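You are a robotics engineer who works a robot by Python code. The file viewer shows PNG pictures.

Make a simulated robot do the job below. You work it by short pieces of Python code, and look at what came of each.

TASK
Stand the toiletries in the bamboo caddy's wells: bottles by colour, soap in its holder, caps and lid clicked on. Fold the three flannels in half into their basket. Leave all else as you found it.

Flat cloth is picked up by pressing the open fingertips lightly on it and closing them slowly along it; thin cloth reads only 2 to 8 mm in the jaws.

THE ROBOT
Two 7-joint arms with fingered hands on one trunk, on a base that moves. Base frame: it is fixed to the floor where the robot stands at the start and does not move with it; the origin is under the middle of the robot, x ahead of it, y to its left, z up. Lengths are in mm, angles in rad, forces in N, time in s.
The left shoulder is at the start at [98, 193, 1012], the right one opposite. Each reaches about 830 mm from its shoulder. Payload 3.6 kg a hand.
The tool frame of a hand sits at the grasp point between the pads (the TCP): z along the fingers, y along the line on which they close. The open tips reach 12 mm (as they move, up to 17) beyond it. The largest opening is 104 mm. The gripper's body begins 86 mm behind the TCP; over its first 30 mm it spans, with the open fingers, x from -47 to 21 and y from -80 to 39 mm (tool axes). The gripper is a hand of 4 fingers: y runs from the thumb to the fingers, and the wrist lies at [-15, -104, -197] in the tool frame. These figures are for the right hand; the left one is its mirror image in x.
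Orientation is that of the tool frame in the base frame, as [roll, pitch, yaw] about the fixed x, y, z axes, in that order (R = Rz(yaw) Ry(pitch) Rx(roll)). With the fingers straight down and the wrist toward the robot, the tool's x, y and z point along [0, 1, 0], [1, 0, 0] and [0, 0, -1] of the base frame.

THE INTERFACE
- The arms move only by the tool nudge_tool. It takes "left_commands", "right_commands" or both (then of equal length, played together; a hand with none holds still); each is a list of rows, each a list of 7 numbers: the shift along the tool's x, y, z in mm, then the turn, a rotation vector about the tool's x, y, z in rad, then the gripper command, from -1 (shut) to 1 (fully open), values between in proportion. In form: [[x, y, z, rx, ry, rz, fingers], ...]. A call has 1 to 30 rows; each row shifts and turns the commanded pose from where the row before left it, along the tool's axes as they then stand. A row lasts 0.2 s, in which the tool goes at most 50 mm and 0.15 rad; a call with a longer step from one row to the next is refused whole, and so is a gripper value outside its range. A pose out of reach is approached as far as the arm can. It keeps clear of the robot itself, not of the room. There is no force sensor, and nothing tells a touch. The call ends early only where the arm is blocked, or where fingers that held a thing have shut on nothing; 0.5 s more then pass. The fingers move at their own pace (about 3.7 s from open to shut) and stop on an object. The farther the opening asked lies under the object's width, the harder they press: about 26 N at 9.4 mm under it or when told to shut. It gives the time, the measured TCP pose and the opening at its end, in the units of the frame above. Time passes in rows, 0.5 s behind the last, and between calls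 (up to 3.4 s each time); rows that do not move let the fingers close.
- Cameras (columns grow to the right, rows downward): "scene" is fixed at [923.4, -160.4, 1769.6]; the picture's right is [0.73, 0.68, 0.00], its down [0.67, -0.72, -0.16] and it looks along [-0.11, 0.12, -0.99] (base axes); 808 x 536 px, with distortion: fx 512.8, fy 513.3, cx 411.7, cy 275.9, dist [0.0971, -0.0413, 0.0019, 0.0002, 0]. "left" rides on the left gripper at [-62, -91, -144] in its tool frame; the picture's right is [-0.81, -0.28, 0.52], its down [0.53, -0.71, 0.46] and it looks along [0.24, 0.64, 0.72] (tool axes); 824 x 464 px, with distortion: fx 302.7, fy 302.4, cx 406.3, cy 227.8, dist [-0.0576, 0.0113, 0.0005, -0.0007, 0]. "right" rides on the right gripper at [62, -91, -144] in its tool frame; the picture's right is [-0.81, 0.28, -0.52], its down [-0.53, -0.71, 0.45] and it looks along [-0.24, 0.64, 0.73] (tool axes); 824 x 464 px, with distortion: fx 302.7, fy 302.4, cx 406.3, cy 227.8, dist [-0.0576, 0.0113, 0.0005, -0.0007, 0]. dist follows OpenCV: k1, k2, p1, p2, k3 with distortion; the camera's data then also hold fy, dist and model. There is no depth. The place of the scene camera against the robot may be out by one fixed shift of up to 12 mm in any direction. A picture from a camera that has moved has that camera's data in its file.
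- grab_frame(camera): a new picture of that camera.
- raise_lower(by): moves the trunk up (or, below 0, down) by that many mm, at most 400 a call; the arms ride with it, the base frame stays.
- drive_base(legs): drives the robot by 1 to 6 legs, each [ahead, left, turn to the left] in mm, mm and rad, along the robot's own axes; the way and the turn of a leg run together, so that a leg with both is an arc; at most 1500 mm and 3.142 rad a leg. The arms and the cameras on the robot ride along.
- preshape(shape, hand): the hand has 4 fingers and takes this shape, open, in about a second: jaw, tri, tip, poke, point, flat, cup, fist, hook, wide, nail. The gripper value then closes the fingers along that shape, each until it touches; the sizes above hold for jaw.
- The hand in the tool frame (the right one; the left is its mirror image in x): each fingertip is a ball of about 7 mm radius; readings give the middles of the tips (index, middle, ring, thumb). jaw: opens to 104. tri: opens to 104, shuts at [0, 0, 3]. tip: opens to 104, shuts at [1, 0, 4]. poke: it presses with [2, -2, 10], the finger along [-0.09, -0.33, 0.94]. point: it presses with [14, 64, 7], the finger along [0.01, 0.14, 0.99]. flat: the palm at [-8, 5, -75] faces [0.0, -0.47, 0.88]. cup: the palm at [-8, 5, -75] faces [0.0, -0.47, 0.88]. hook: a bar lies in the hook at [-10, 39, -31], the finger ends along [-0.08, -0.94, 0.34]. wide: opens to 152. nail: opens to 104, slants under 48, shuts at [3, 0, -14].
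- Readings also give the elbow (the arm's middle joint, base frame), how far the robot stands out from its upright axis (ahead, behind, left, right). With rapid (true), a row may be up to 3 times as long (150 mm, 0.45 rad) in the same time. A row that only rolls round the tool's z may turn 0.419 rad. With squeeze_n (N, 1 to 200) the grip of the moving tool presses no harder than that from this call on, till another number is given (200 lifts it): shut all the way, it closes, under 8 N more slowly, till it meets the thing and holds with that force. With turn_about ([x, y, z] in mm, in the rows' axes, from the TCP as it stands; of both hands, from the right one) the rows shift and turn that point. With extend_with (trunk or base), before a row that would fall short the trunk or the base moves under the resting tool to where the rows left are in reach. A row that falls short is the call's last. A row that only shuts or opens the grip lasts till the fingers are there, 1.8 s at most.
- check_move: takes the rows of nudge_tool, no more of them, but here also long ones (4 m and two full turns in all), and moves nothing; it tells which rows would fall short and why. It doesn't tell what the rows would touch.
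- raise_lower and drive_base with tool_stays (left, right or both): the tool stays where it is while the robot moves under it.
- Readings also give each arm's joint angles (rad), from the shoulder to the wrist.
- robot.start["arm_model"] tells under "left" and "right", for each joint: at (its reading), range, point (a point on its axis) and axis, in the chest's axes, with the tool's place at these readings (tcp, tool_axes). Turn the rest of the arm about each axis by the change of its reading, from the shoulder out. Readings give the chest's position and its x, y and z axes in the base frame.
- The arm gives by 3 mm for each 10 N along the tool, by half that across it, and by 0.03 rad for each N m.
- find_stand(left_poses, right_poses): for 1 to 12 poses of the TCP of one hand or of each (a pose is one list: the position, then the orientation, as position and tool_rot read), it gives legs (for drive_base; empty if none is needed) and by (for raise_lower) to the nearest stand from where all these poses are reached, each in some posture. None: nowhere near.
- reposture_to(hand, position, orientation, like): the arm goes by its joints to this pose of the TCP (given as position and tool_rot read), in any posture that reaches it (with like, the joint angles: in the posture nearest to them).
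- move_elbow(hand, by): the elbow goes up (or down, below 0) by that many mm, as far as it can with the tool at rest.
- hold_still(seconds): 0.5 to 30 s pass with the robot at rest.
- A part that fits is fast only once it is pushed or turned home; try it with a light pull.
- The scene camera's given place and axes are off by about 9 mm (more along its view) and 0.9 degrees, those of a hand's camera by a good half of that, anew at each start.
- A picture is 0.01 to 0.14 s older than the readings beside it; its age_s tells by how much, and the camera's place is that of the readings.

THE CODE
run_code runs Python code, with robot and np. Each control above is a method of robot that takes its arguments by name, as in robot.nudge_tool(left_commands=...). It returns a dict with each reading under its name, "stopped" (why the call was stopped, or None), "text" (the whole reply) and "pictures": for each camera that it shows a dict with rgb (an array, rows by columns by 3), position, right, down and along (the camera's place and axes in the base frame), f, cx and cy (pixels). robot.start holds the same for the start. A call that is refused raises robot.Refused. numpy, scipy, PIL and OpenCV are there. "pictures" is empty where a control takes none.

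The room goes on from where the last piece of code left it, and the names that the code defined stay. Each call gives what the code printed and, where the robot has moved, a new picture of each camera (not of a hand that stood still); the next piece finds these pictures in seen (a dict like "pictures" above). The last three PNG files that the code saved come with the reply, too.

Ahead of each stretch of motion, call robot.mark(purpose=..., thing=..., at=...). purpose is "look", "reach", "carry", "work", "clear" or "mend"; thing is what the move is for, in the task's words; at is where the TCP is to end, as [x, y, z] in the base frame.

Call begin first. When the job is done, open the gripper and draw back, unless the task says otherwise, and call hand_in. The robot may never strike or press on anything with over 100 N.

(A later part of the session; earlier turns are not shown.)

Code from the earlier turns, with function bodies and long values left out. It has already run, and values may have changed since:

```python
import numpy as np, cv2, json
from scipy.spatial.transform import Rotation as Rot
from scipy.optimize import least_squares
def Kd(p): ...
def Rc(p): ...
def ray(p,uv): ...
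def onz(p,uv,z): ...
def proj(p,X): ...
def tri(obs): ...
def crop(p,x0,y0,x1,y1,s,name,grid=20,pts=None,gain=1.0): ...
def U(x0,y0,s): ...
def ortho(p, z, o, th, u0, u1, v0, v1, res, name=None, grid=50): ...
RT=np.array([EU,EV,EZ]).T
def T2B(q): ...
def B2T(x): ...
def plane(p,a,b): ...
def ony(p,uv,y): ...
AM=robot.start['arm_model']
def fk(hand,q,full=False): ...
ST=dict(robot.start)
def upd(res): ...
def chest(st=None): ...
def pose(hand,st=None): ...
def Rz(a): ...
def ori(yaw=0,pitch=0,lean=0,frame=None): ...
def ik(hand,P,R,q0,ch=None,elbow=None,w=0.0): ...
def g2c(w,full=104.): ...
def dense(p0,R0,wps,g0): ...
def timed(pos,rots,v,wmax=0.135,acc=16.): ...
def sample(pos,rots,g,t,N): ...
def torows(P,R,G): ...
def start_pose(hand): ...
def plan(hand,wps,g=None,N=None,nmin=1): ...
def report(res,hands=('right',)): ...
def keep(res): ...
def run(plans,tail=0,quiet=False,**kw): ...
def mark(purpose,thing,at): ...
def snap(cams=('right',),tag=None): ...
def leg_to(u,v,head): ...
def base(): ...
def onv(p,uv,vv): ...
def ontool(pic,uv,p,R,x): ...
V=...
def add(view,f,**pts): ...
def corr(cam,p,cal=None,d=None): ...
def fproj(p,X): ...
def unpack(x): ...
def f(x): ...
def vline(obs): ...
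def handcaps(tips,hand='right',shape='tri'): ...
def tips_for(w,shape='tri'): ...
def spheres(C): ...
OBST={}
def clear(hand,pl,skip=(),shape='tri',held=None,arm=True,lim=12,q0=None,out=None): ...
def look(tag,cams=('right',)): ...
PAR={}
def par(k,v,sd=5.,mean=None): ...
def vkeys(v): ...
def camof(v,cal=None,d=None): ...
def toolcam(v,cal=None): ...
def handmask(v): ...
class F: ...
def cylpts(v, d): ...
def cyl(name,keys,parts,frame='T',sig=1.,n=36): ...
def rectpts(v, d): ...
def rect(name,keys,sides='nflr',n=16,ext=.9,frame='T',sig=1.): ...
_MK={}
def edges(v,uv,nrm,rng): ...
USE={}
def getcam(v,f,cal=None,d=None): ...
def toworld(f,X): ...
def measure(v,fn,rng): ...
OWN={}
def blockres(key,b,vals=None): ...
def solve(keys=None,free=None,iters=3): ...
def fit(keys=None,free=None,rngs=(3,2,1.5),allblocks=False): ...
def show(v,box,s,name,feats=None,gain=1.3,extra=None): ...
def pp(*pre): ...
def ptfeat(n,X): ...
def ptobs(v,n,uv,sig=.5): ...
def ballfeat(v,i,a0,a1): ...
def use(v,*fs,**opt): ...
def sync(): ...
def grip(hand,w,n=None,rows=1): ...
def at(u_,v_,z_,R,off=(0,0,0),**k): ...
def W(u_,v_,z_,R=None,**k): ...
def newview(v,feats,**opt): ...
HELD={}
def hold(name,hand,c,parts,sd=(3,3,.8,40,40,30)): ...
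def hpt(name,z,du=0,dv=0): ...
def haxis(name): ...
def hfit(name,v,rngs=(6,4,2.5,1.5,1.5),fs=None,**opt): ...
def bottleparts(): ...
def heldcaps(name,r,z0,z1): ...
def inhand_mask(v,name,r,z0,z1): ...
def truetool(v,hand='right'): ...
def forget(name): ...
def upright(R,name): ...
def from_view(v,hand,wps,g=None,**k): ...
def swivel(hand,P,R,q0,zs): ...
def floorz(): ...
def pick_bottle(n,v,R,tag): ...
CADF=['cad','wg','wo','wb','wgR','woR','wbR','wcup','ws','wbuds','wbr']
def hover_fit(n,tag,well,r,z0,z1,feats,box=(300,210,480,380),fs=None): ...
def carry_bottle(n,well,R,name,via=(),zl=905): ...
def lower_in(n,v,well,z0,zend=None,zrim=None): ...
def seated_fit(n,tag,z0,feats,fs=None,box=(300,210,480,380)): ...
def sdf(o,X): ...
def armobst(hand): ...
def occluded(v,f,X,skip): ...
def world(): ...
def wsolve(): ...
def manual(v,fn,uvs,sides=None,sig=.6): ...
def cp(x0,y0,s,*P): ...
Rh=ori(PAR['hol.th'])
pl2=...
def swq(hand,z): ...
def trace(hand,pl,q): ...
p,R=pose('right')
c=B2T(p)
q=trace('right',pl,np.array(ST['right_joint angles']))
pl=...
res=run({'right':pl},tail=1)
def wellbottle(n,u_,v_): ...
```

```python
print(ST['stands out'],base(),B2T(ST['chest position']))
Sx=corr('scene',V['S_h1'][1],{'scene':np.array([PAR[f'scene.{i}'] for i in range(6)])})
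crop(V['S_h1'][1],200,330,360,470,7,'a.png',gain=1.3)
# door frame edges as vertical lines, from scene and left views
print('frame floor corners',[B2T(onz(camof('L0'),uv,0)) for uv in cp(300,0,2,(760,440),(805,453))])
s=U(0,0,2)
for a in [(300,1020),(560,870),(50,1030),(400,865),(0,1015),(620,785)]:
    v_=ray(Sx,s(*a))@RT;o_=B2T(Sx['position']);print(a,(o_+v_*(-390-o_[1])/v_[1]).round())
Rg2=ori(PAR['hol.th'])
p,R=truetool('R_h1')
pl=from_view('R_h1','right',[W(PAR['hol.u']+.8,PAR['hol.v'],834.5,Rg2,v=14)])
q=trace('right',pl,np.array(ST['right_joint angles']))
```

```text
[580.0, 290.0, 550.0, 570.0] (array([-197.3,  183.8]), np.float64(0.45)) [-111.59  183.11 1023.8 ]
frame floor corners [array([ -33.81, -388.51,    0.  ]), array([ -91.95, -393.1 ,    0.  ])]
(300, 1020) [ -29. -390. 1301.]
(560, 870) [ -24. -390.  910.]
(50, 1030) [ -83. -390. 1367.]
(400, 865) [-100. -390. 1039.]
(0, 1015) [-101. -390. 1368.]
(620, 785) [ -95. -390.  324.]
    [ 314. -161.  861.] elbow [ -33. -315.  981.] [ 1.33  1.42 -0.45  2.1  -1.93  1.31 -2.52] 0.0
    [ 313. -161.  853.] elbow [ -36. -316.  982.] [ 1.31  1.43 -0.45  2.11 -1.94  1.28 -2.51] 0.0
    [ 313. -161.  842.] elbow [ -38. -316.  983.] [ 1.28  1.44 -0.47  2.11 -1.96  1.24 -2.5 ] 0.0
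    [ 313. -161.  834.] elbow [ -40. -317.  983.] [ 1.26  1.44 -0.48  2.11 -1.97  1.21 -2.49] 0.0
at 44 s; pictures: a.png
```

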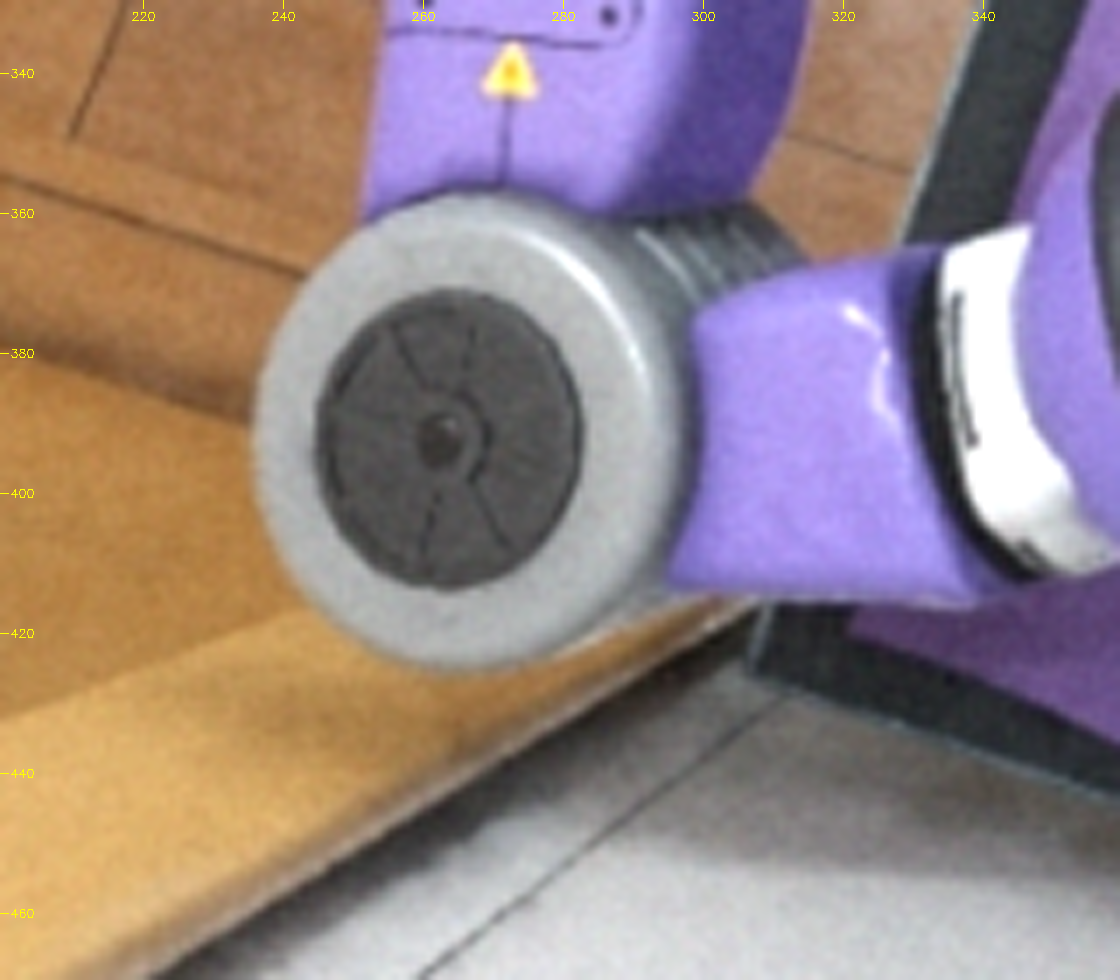

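```python
pl=from_view('R_h1','right',[W(PAR['hol.u']+.8,PAR['hol.v']-.3,833.3,Rg2,v=12)])
res=run({'right':pl});print(ST['stands out'])
look('h2');newview('R_h2',CADF+['mat','WgBn','WgBl'])
fit([k for k in USE if k[0]=='R_h2'],free=lambda k:k.startswith('R_h2:'))
show('R_h2',(290,170,470,400),5,'a.png',['hol','holi','holb'])
res=grip('right',0,15)
look('h3');newview('R_h3',CADF+['mat','WgBn','WgBl'])
fit([k for k in USE if k[0]=='R_h3'],free=lambda k:k.startswith('R_h3:'))
show('R_h3',(290,170,470,400),5,'b.png',['hol','holi','holb'])
```

```text
right rows 3 err [-0.45  0.11 -0.3 ] [0.29 0.09 0.04]
t 44.9 stopped: None
right T [ 312.5 -161.1  833. ] w 80.1 elbowT [ -41. -317.  984.] q [1.253, 1.447, -0.475, 2.112, -1.963, 1.204, -2.494]
   tips [[9.2, 47.2, 4.5], [-7.9, 46.9, 3.6], [-24.6, -6.5, -56.0], [0.7, -48.0, 3.1]]
   TEXT ["right joints allow a turn about the tool's z of: [5.76, -0.349]"]
[580.0, 290.0, 550.0, 570.0]
t 46.2 stopped: None
right T [ 312.5 -161.4  832.2] w 67.2 elbowT [ -41. -317.  984.] q [1.251, 1.449, -0.475, 2.112, -1.963, 1.203, -2.494]
   tips [[9.0, 40.7, 4.9], [-9.2, 41.6, 3.1], [-24.8, -6.5, -60.0], [0.1, -41.6, 4.2]]
   TEXT ["right joints allow a turn about the tool's z of: [5.76, -0.349]"]
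at 46 s; pictures: scene, right, a.png, b.png
```

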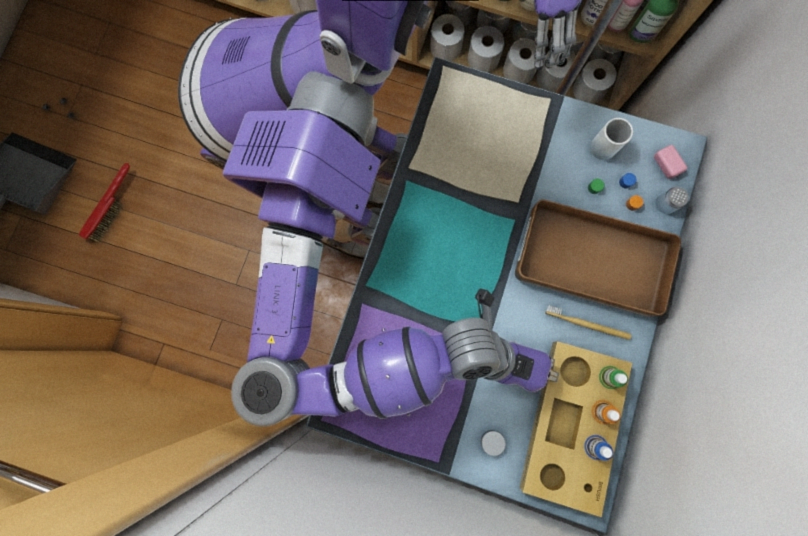

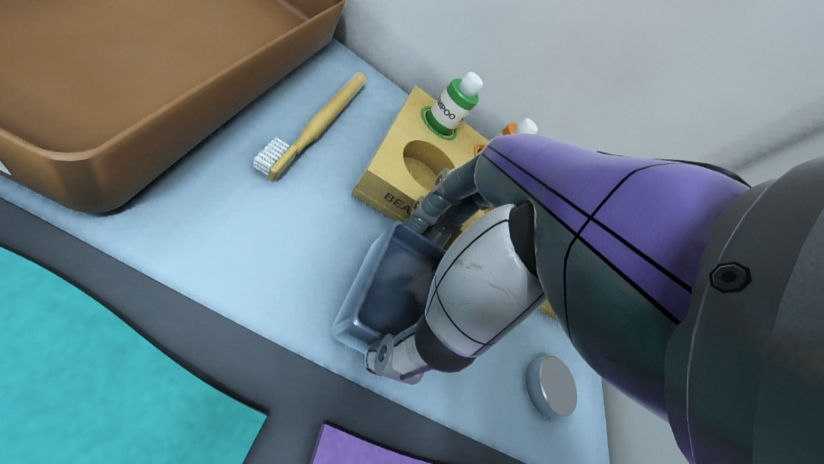

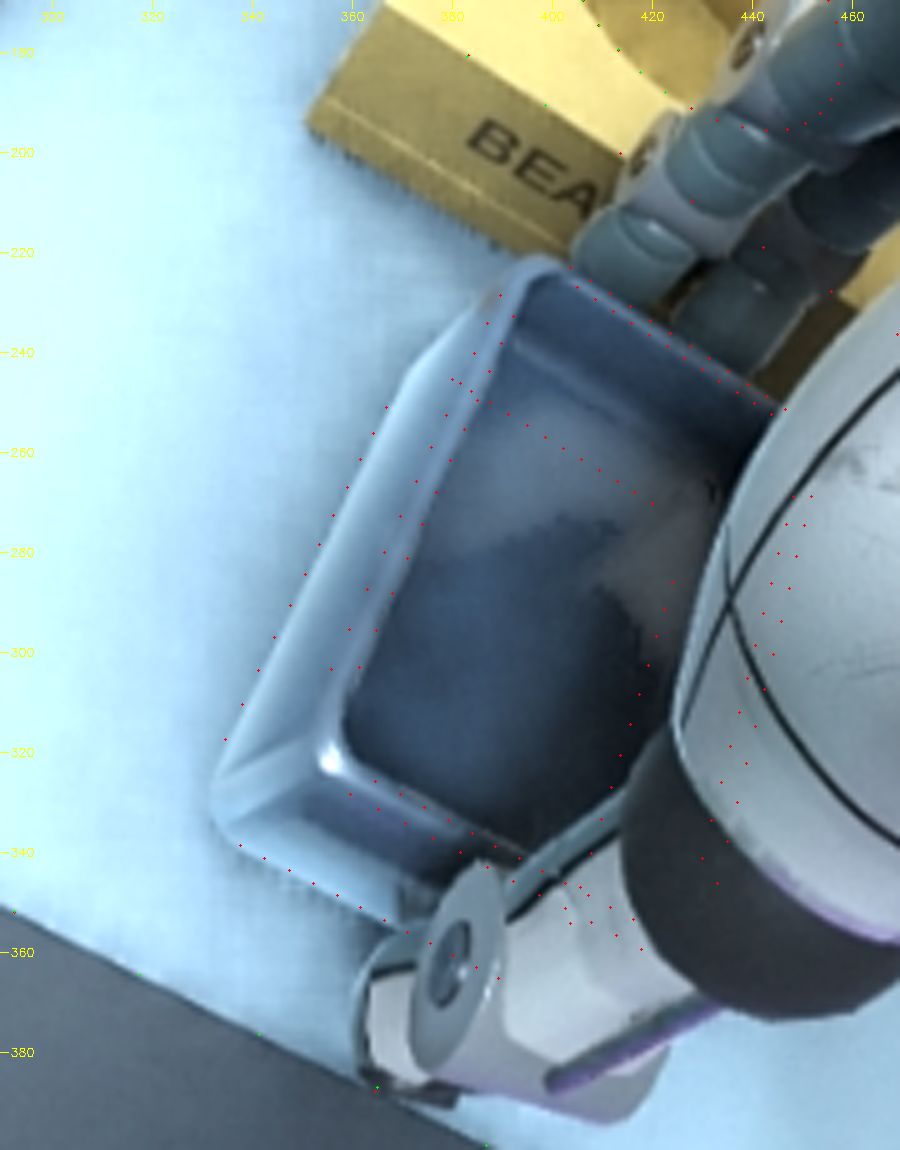

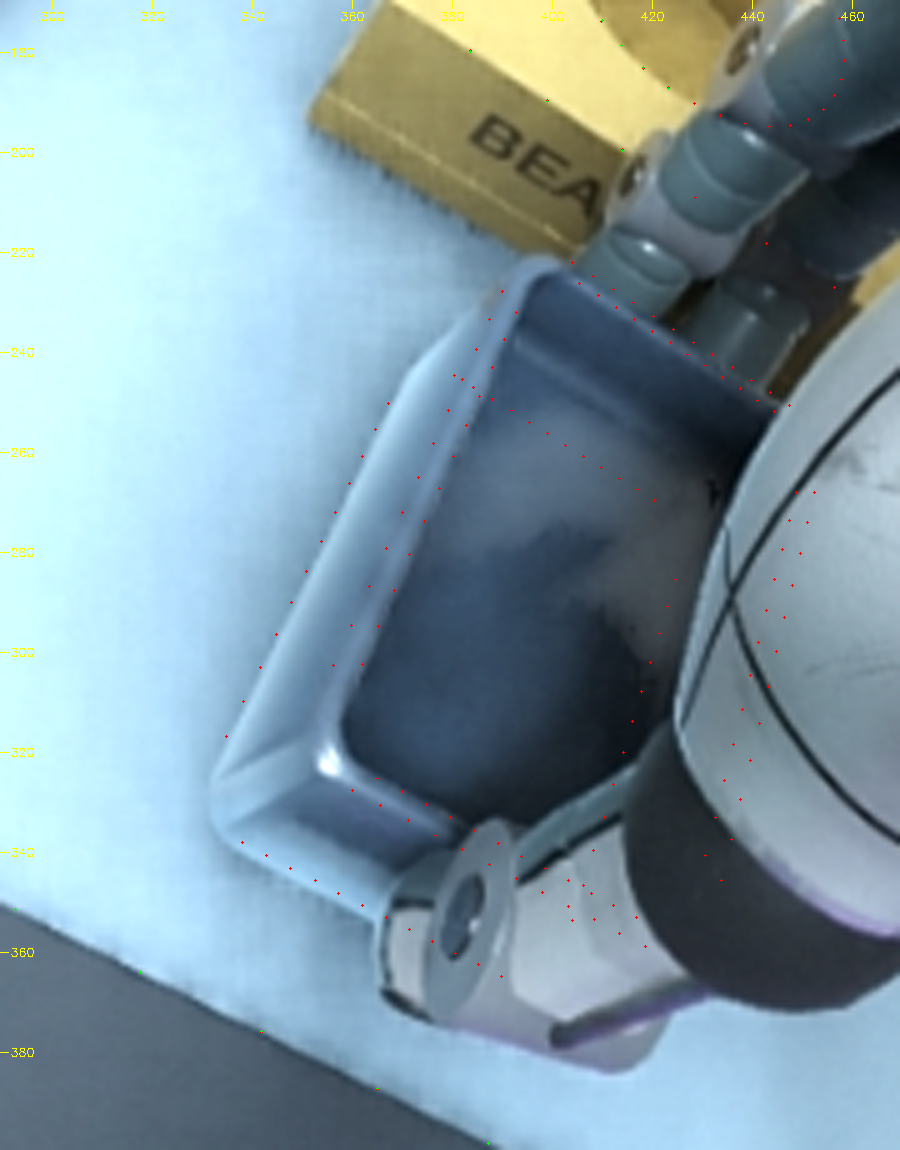

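```python
hu,hv,hz,hth=PAR['hol.hu'],PAR['hol.hv'],PAR['hol.z'],PAR['hol.th'];HZ0=PAR['zt']
def hold2(name,v,c,parts,**k):
    # as hold(), but from the fitted tool pose of view v
    keep_=dict(ST);p,R=truetool(v);h=V[v][0]
    ST[h+'_position']=p;ST[h+'_tool_rot']=Rot.from_matrix(R).as_euler('xyz')
    try: return hold(name,h,c,parts,**k)
    finally: ST.update(keep_)
hold2('hol','R_h3',[PAR['hol.u'],PAR['hol.v'],829],[('rect',hu,hv,hth,HZ0,'ln',.72),('rect',PAR['hol.iu'],PAR['hol.iv'],hth,hz,'l',.72),('rect',hu,hv,hth,hz,'f',.72)],sd=(1.5,1.5,.6,25,25,25))
hfit('hol','R_h3',rngs=(2,1.5,1.5),gmin=5)
show('R_h3',(290,170,470,400),5,'a.png')
def hrot(name): H=HELD[name];return H['R0']@cv2.Rodrigues(np.array([PAR[k] for k in H['ks'][3:]])/1000)[0]
def aligned(name,deg):
    """tool rotation that has the held thing level and turned by deg from how it lay"""
    return RT@Rz(np.radians(deg))@hrot(name).T
OBST.pop('holder')
turn=PAR['cad.th']-90-hth
Rw=aligned('hol',turn);b=hpt('hol',HZ0);wu,wv=PAR['ws.u'],PAR['ws.v']
p,R=pose('right');c=B2T(p)
pl=plan('right',[W(c[0]+3,c[1],880,R,v=25,b=25),at(wu-8,wv+6,856,aligned('hol',turn+4),b,b=15),at(wu,wv,PAR['zc']+10,Rw,b,v=15)],g=0)
hc=[(hpt('hol',HZ0+14,su*24,sv*12),hpt('hol',HZ0+20,su*24,sv*12),14) for su in(-1,1) for sv in(-1,1)]
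q=clear('right',(pl[0],pl[1],pl[2]*0+68),held=hc,skip=('table',),lim=20)
print(robot.check_move(right_commands=torows(*pl))['text'])
```

```text
h_hol.x=-0.01±0.36  h_hol.y=-0.32±0.16  h_hol.z=0.01±0.59  h_hol.a=2.29±4.04  h_hol.b=1.71±23.04  h_hol.c=-1.57±6.38
clear {'back': (46.1, 16), 'rwall': (11.0, 0), 'caddy': (4.7, 0), 'frame': (1.0, 0), 'bB': (19.7, 16)} rows 16 ikerr 0.0 elbow [ 132. -227. 1004.] q [ 2.15  0.86 -1.24  1.31 -2.35  2.   -1.4 ]
every row is in reach
right fingertips at the last pose, as now bent (base frame): [[1210.0, -104.0, 870.0], [1194.0, -113.0, 870.0], [1158.0, -77.0, 934.0], [1165.0, -35.0, 870.0]]
at 46 s; pictures: scene, a.png
```

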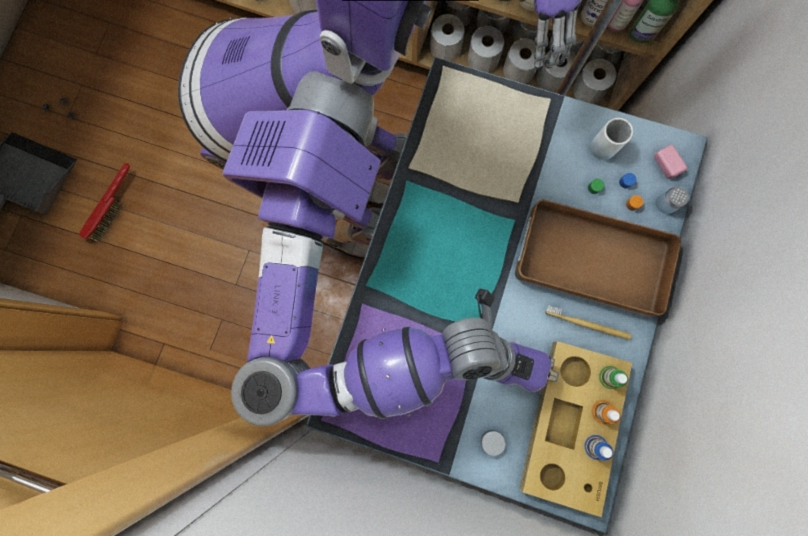

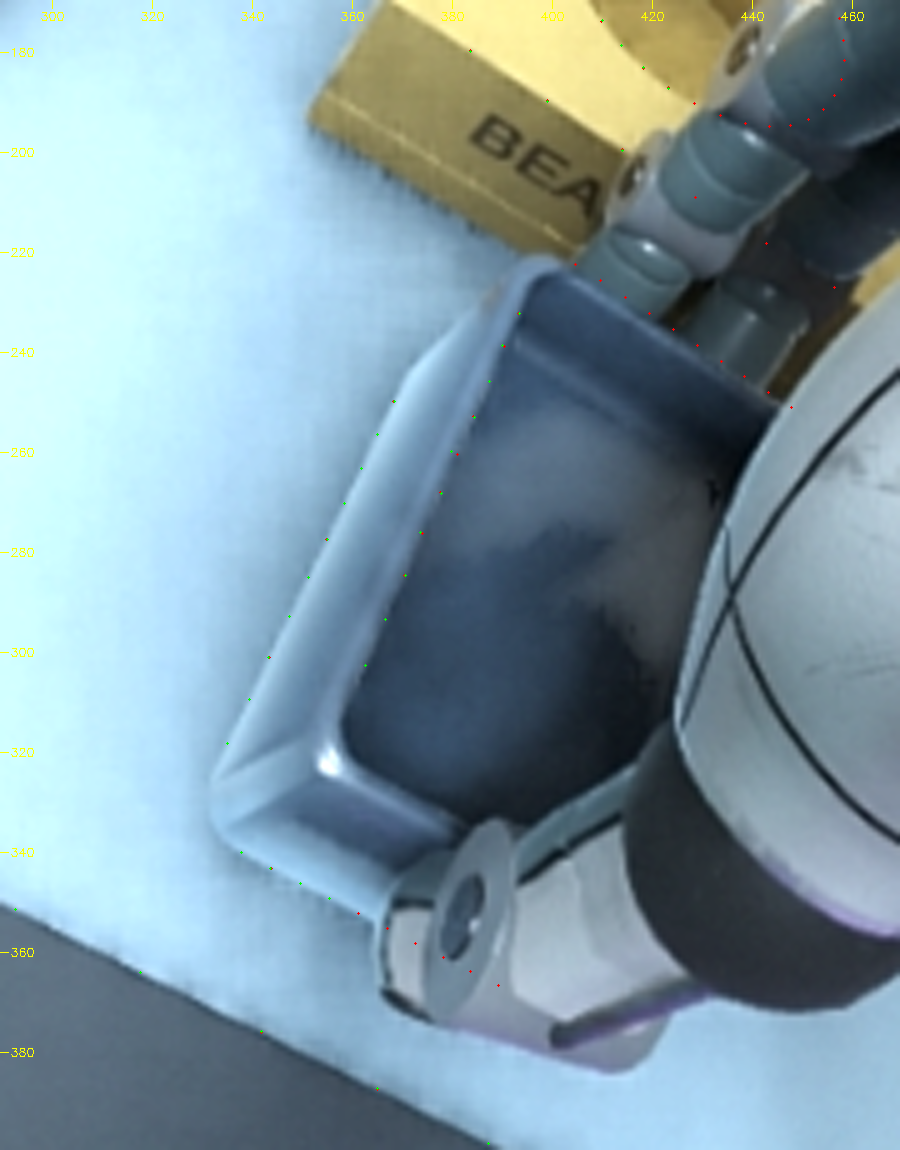

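```python
mark('carry','soap holder',at(wu,wv,floorz(),Rw,b)['p'])
run({'right':pl},tail=1)
def box_mask(v,name,hu,hv,th,z0,z1):
    edges(v,np.array([[10.,10]]),np.array([[1.,0]]),1);tc=toolcam(v);c_,s_=np.cos(np.radians(th)),np.sin(np.radians(th))
    X=np.array([hpt(name,z,c_*a*hu-s_*b_*hv,s_*a*hu+c_*b_*hv) for z in(z0,z1) for a in(-1,1) for b_ in(-1,1)])
    cv2.fillConvexPoly(_MK[v],cv2.convexHull(fproj(tc,X).round().astype(np.int32)),1)
def hol_fit(tag,fs=None):
    look(tag);vv='R_'+tag;newview(vv,CADF+['WgBn','WgBl','WoBn','WoBl','WbBn','WbBl'])
    forget('hol');hfit('hol',vv,rngs=(3,2,1.5),gmin=5,fs=fs)
    box_mask(vv,'hol',hu+1.5,hv+1.5,hth,HZ0-1,hz+1)
    fit([k for k in USE if k[0]==vv and not k[1].startswith(('h_','W'))],free=lambda k:k.startswith(vv+':'))
    fit([k for k in USE if k[0]==vv and k[1].startswith('W')],free=lambda k:k.startswith('W'))
    p,R=truetool(vv);Ro_=RT.T@R@hrot('hol')@Rz(np.radians(hth+90-PAR['cad.th']))
    print('bottom',B2T(p+R@hpt('hol',HZ0)),'well',PAR['ws.u'],PAR['ws.v'],'rot err mrad',Rot.from_matrix(Ro_).as_rotvec()*1000)
    show(vv,(280,180,470,400),5,'a.png')
hol_fit('h4')
```

```text
right rows 17 err [-0.19  0.02  0.24] [0.01 0.   0.01]
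t 50.0 stopped: None
right T [ 417.5 -237.9  873.4] w 67.2 elbowT [ 130. -229. 1014.] q [2.21, 0.874, -1.349, 1.318, -2.281, 1.97, -1.367]
   tips [[9.0, 40.7, 4.9], [-9.2, 41.6, 3.1], [-25.0, -5.1, -65.9], [0.1, -41.6, 4.2]]
   TEXT ["right joints allow a turn about the tool's z of: [0.873, -1.571]"]
h_hol.x=-0.22±0.35  h_hol.y=-0.31±0.15  h_hol.z=0.02±0.59  h_hol.a=16.64±3.63  h_hol.b=0.86±22.72  h_hol.c=-1.09±6.22
bottom [ 416.1  -236.76  844.25] well 417.1940337294496 -237.3639173079689 rot err mrad [ -1.37 -11.39  -1.26]
at 50 s; pictures: scene, right, a.png
```

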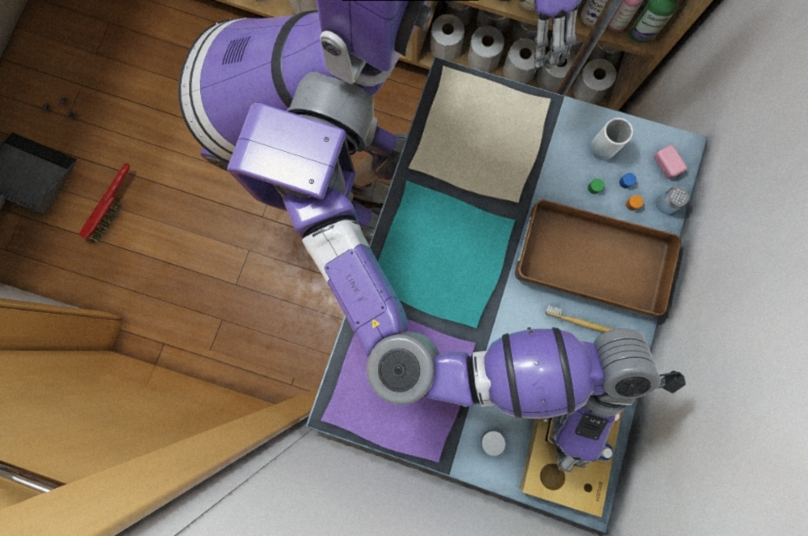

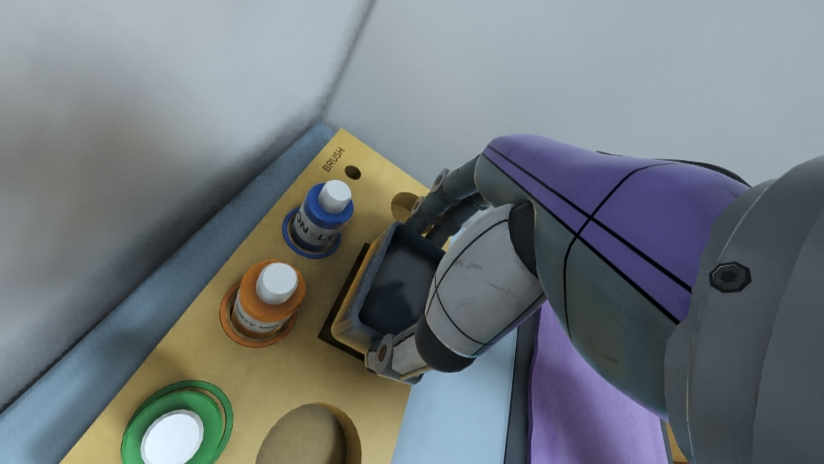

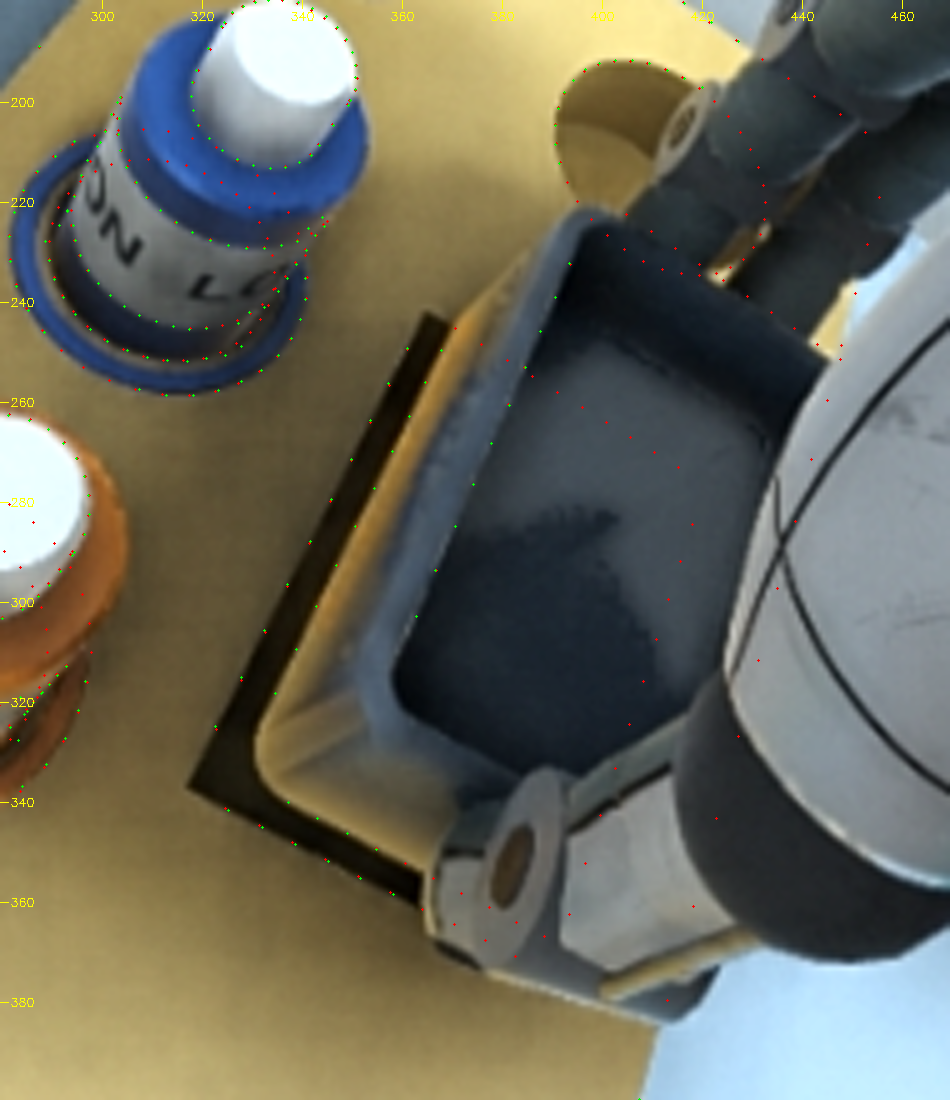

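```python
Rw=aligned('hol',turn);b=hpt('hol',HZ0)
pl=from_view('R_h4','right',[at(wu,wv,PAR['zc']+2.5,Rw,b,v=5)],g=0,nmin=2)
run({'right':pl})
hol_fit('h5')
```

```text
right rows 2 err [ 1.41 -0.74  0.05] [-0.26 -0.37  0.04]
t 50.8 stopped: None
right T [ 419.1 -238.9  865.7] w 67.2 elbowT [ 130. -228. 1018.] q [2.232, 0.871, -1.414, 1.3, -2.248, 1.939, -1.351]
   tips [[9.0, 40.7, 4.9], [-9.2, 41.6, 3.1], [-25.0, -5.1, -65.9], [0.1, -41.6, 4.2]]
   TEXT ["right joints allow a turn about the tool's z of: [0.698, -1.571]"]
h_hol.x=-0.29±0.35  h_hol.y=-0.30±0.15  h_hol.z=0.02±0.59  h_hol.a=18.95±3.60  h_hol.b=0.22±22.71  h_hol.c=-1.87±6.22
bottom [ 417.71 -237.75  836.64] well 417.1940337294496 -237.3639173079689 rot err mrad [-4.99 -5.25 -1.59]
at 51 s; pictures: scene, right, a.png
```

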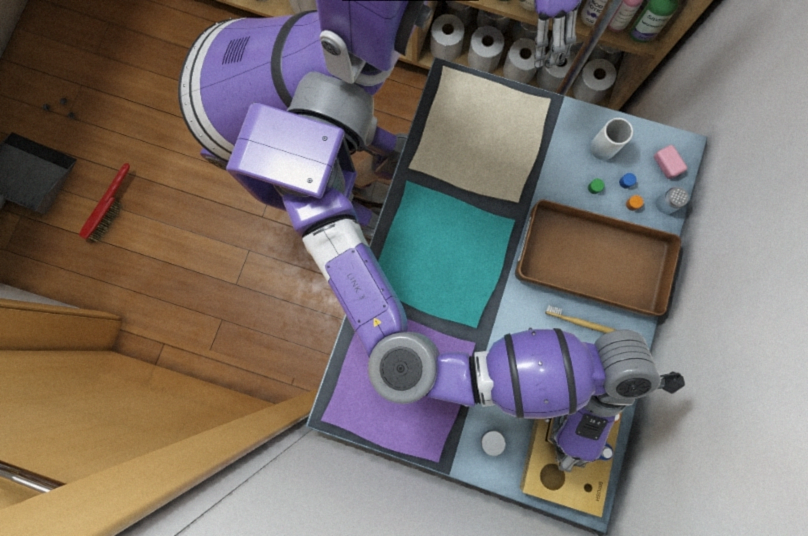

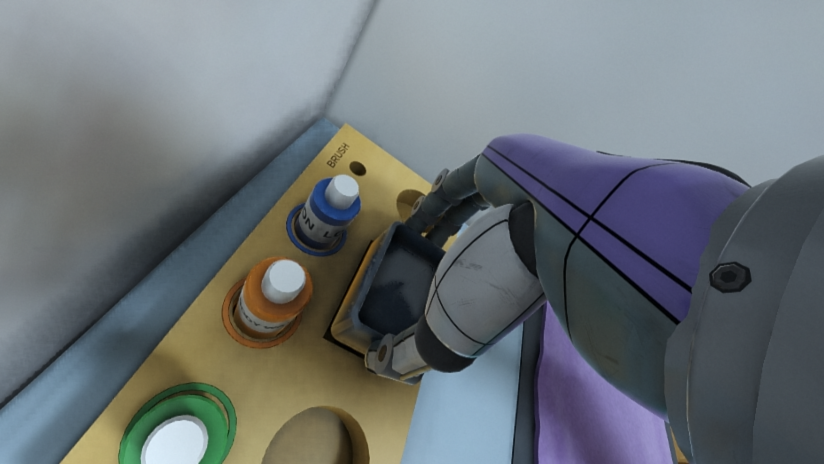

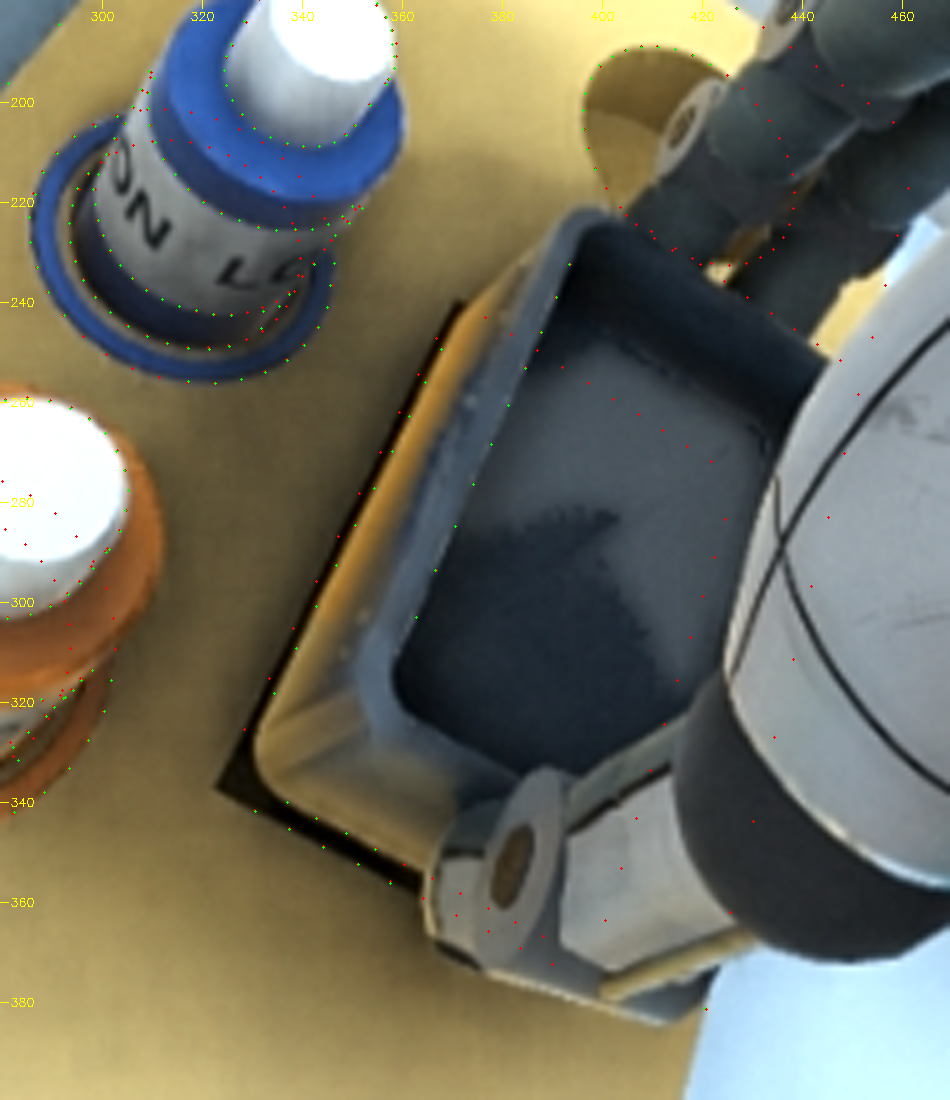

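```python
p,R=truetool('R_h5');b=hpt('hol',HZ0);c=B2T(p)
zb=B2T(p+R@b)[2]-(c[2]-(PAR['zc']+12.3))
pl=from_view('R_h5','right',[at(wu+.15,wv-.1,PAR['zc']-4,R,b,v=4),at(wu+.15,wv-.1,zb,R,b,v=6)],g=0)
run({'right':pl})
hol_fit('h6',HELD['hol']['fs'][1:])
```

```text
right rows 4 err [ 0.42 -0.48 -1.16] [-0.01 -0.2   0.09]
t 52.2 stopped: None
right T [ 418.1 -238.7  844.8] w 67.2 elbowT [ 128. -230. 1009.] q [2.192, 0.881, -1.419, 1.318, -2.251, 1.909, -1.321]
   tips [[9.0, 40.7, 4.9], [-9.2, 41.6, 3.1], [-25.0, -5.1, -65.9], [0.1, -41.6, 4.2]]
   TEXT ["right joints allow a turn about the tool's z of: [0.873, -1.571]"]
h_hol.x=0.00±1.50  h_hol.y=-0.51±0.33  h_hol.z=0.02±0.60  h_hol.a=1.67±24.54  h_hol.b=-0.24±24.20  h_hol.c=-0.94±7.95
bottom [ 416.67 -237.28  815.76] well 417.1940337294496 -237.3639173079689 rot err mrad [-6.45 10.69 -1.68]
at 52 s; pictures: scene, right, a.png
```

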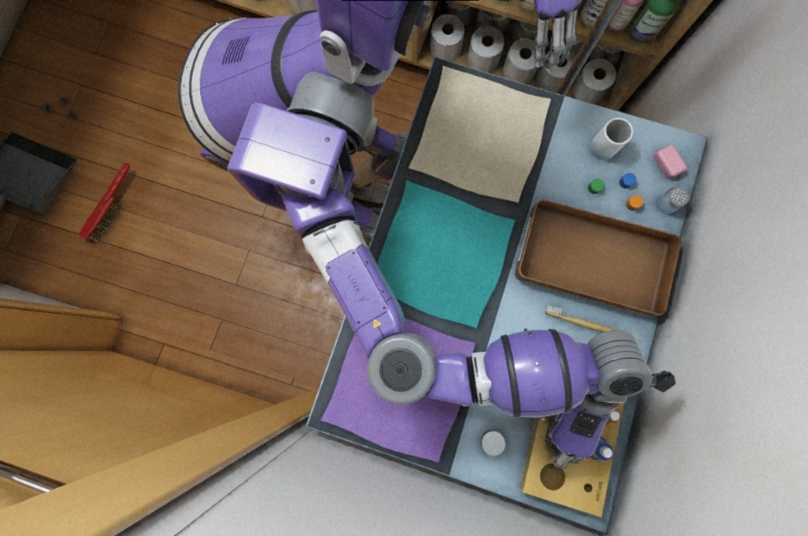

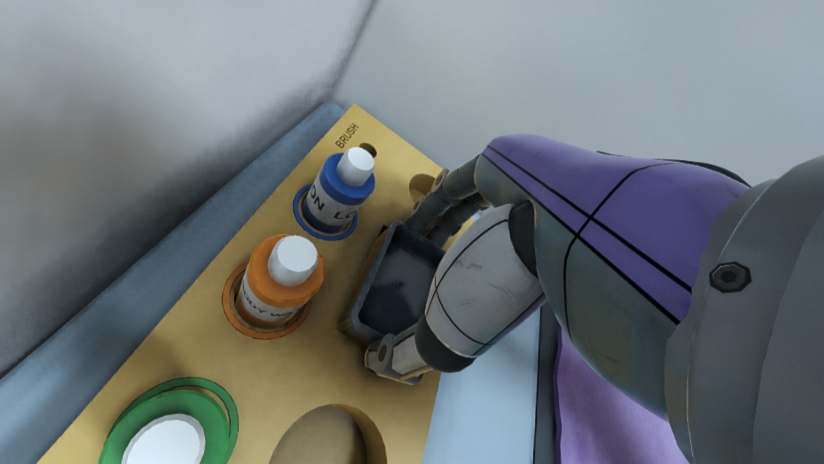

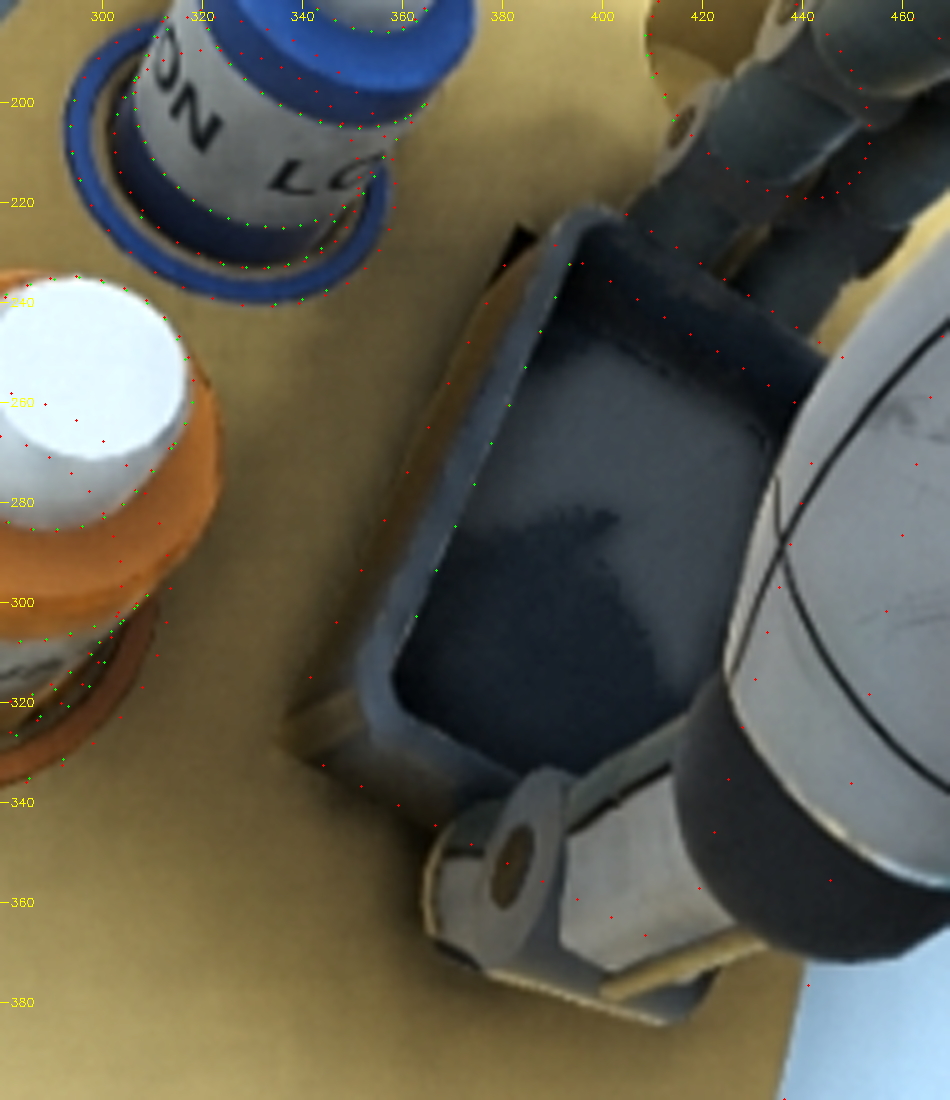

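```python
mark('clear','soap holder',T2B([418,-238,900]))
grip('right',79)
look('h7',('right','left'))
par('soap.u',482);par('soap.v',286);par('soap.hu',25,2);par('soap.hv',18.5,2);par('soap.th',-43,5);par('soap.z',821,4)
rect('soap',['soap.u','soap.v','soap.hu','soap.hv','soap.th','soap.z'],n=10,ext=.75);rect('soapb',['soap.u','soap.v','soap.hu','soap.hv','soap.th','zt'],n=10,ext=.75);OWN['soap']=OWN['soapb']=('soap',)
par('jar.u',499);par('jar.v',207);par('jar.r',19.5,1.5);par('jar.zs',845,5);par('jar.zn',854,5);par('jar.rn',18,2)
cyl('jar',['jar.u','jar.v','jar.r','zt','jar.zs'],['bot','sil','topnear']);cyl('jarn',['jar.u','jar.v','jar.rn','jar.zs','jar.zn'],['top','sil']);OWN['jar']=OWN['jarn']=('jar',)
show('R3',(170,10,310,110),9,'a.png',['soap','soapb','jar','jarn'],gain=1.1)
show('S0',(645,135,700,225),12,'b.png',['soap','soapb','jar','jarn'],gain=1.3)
show('R_g2',(400,110,480,180),10,'c.png',['soap','soapb'],gain=1.1)
```

```text
t 53.7 stopped: None
right T [ 418.3 -238.4  845.7] w 79.4 elbowT [ 129. -230. 1009.] q [2.194, 0.88, -1.419, 1.318, -2.251, 1.911, -1.321]
   tips [[10.0, 46.0, 4.4], [-7.6, 46.1, 4.5], [-24.6, -7.4, -57.0], [-0.4, -47.8, 2.8]]
   TEXT ["right joints allow a turn about the tool's z of: [0.873, -1.571]"]
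at 54 s; pictures: scene, right, a.png, b.png, c.png
```

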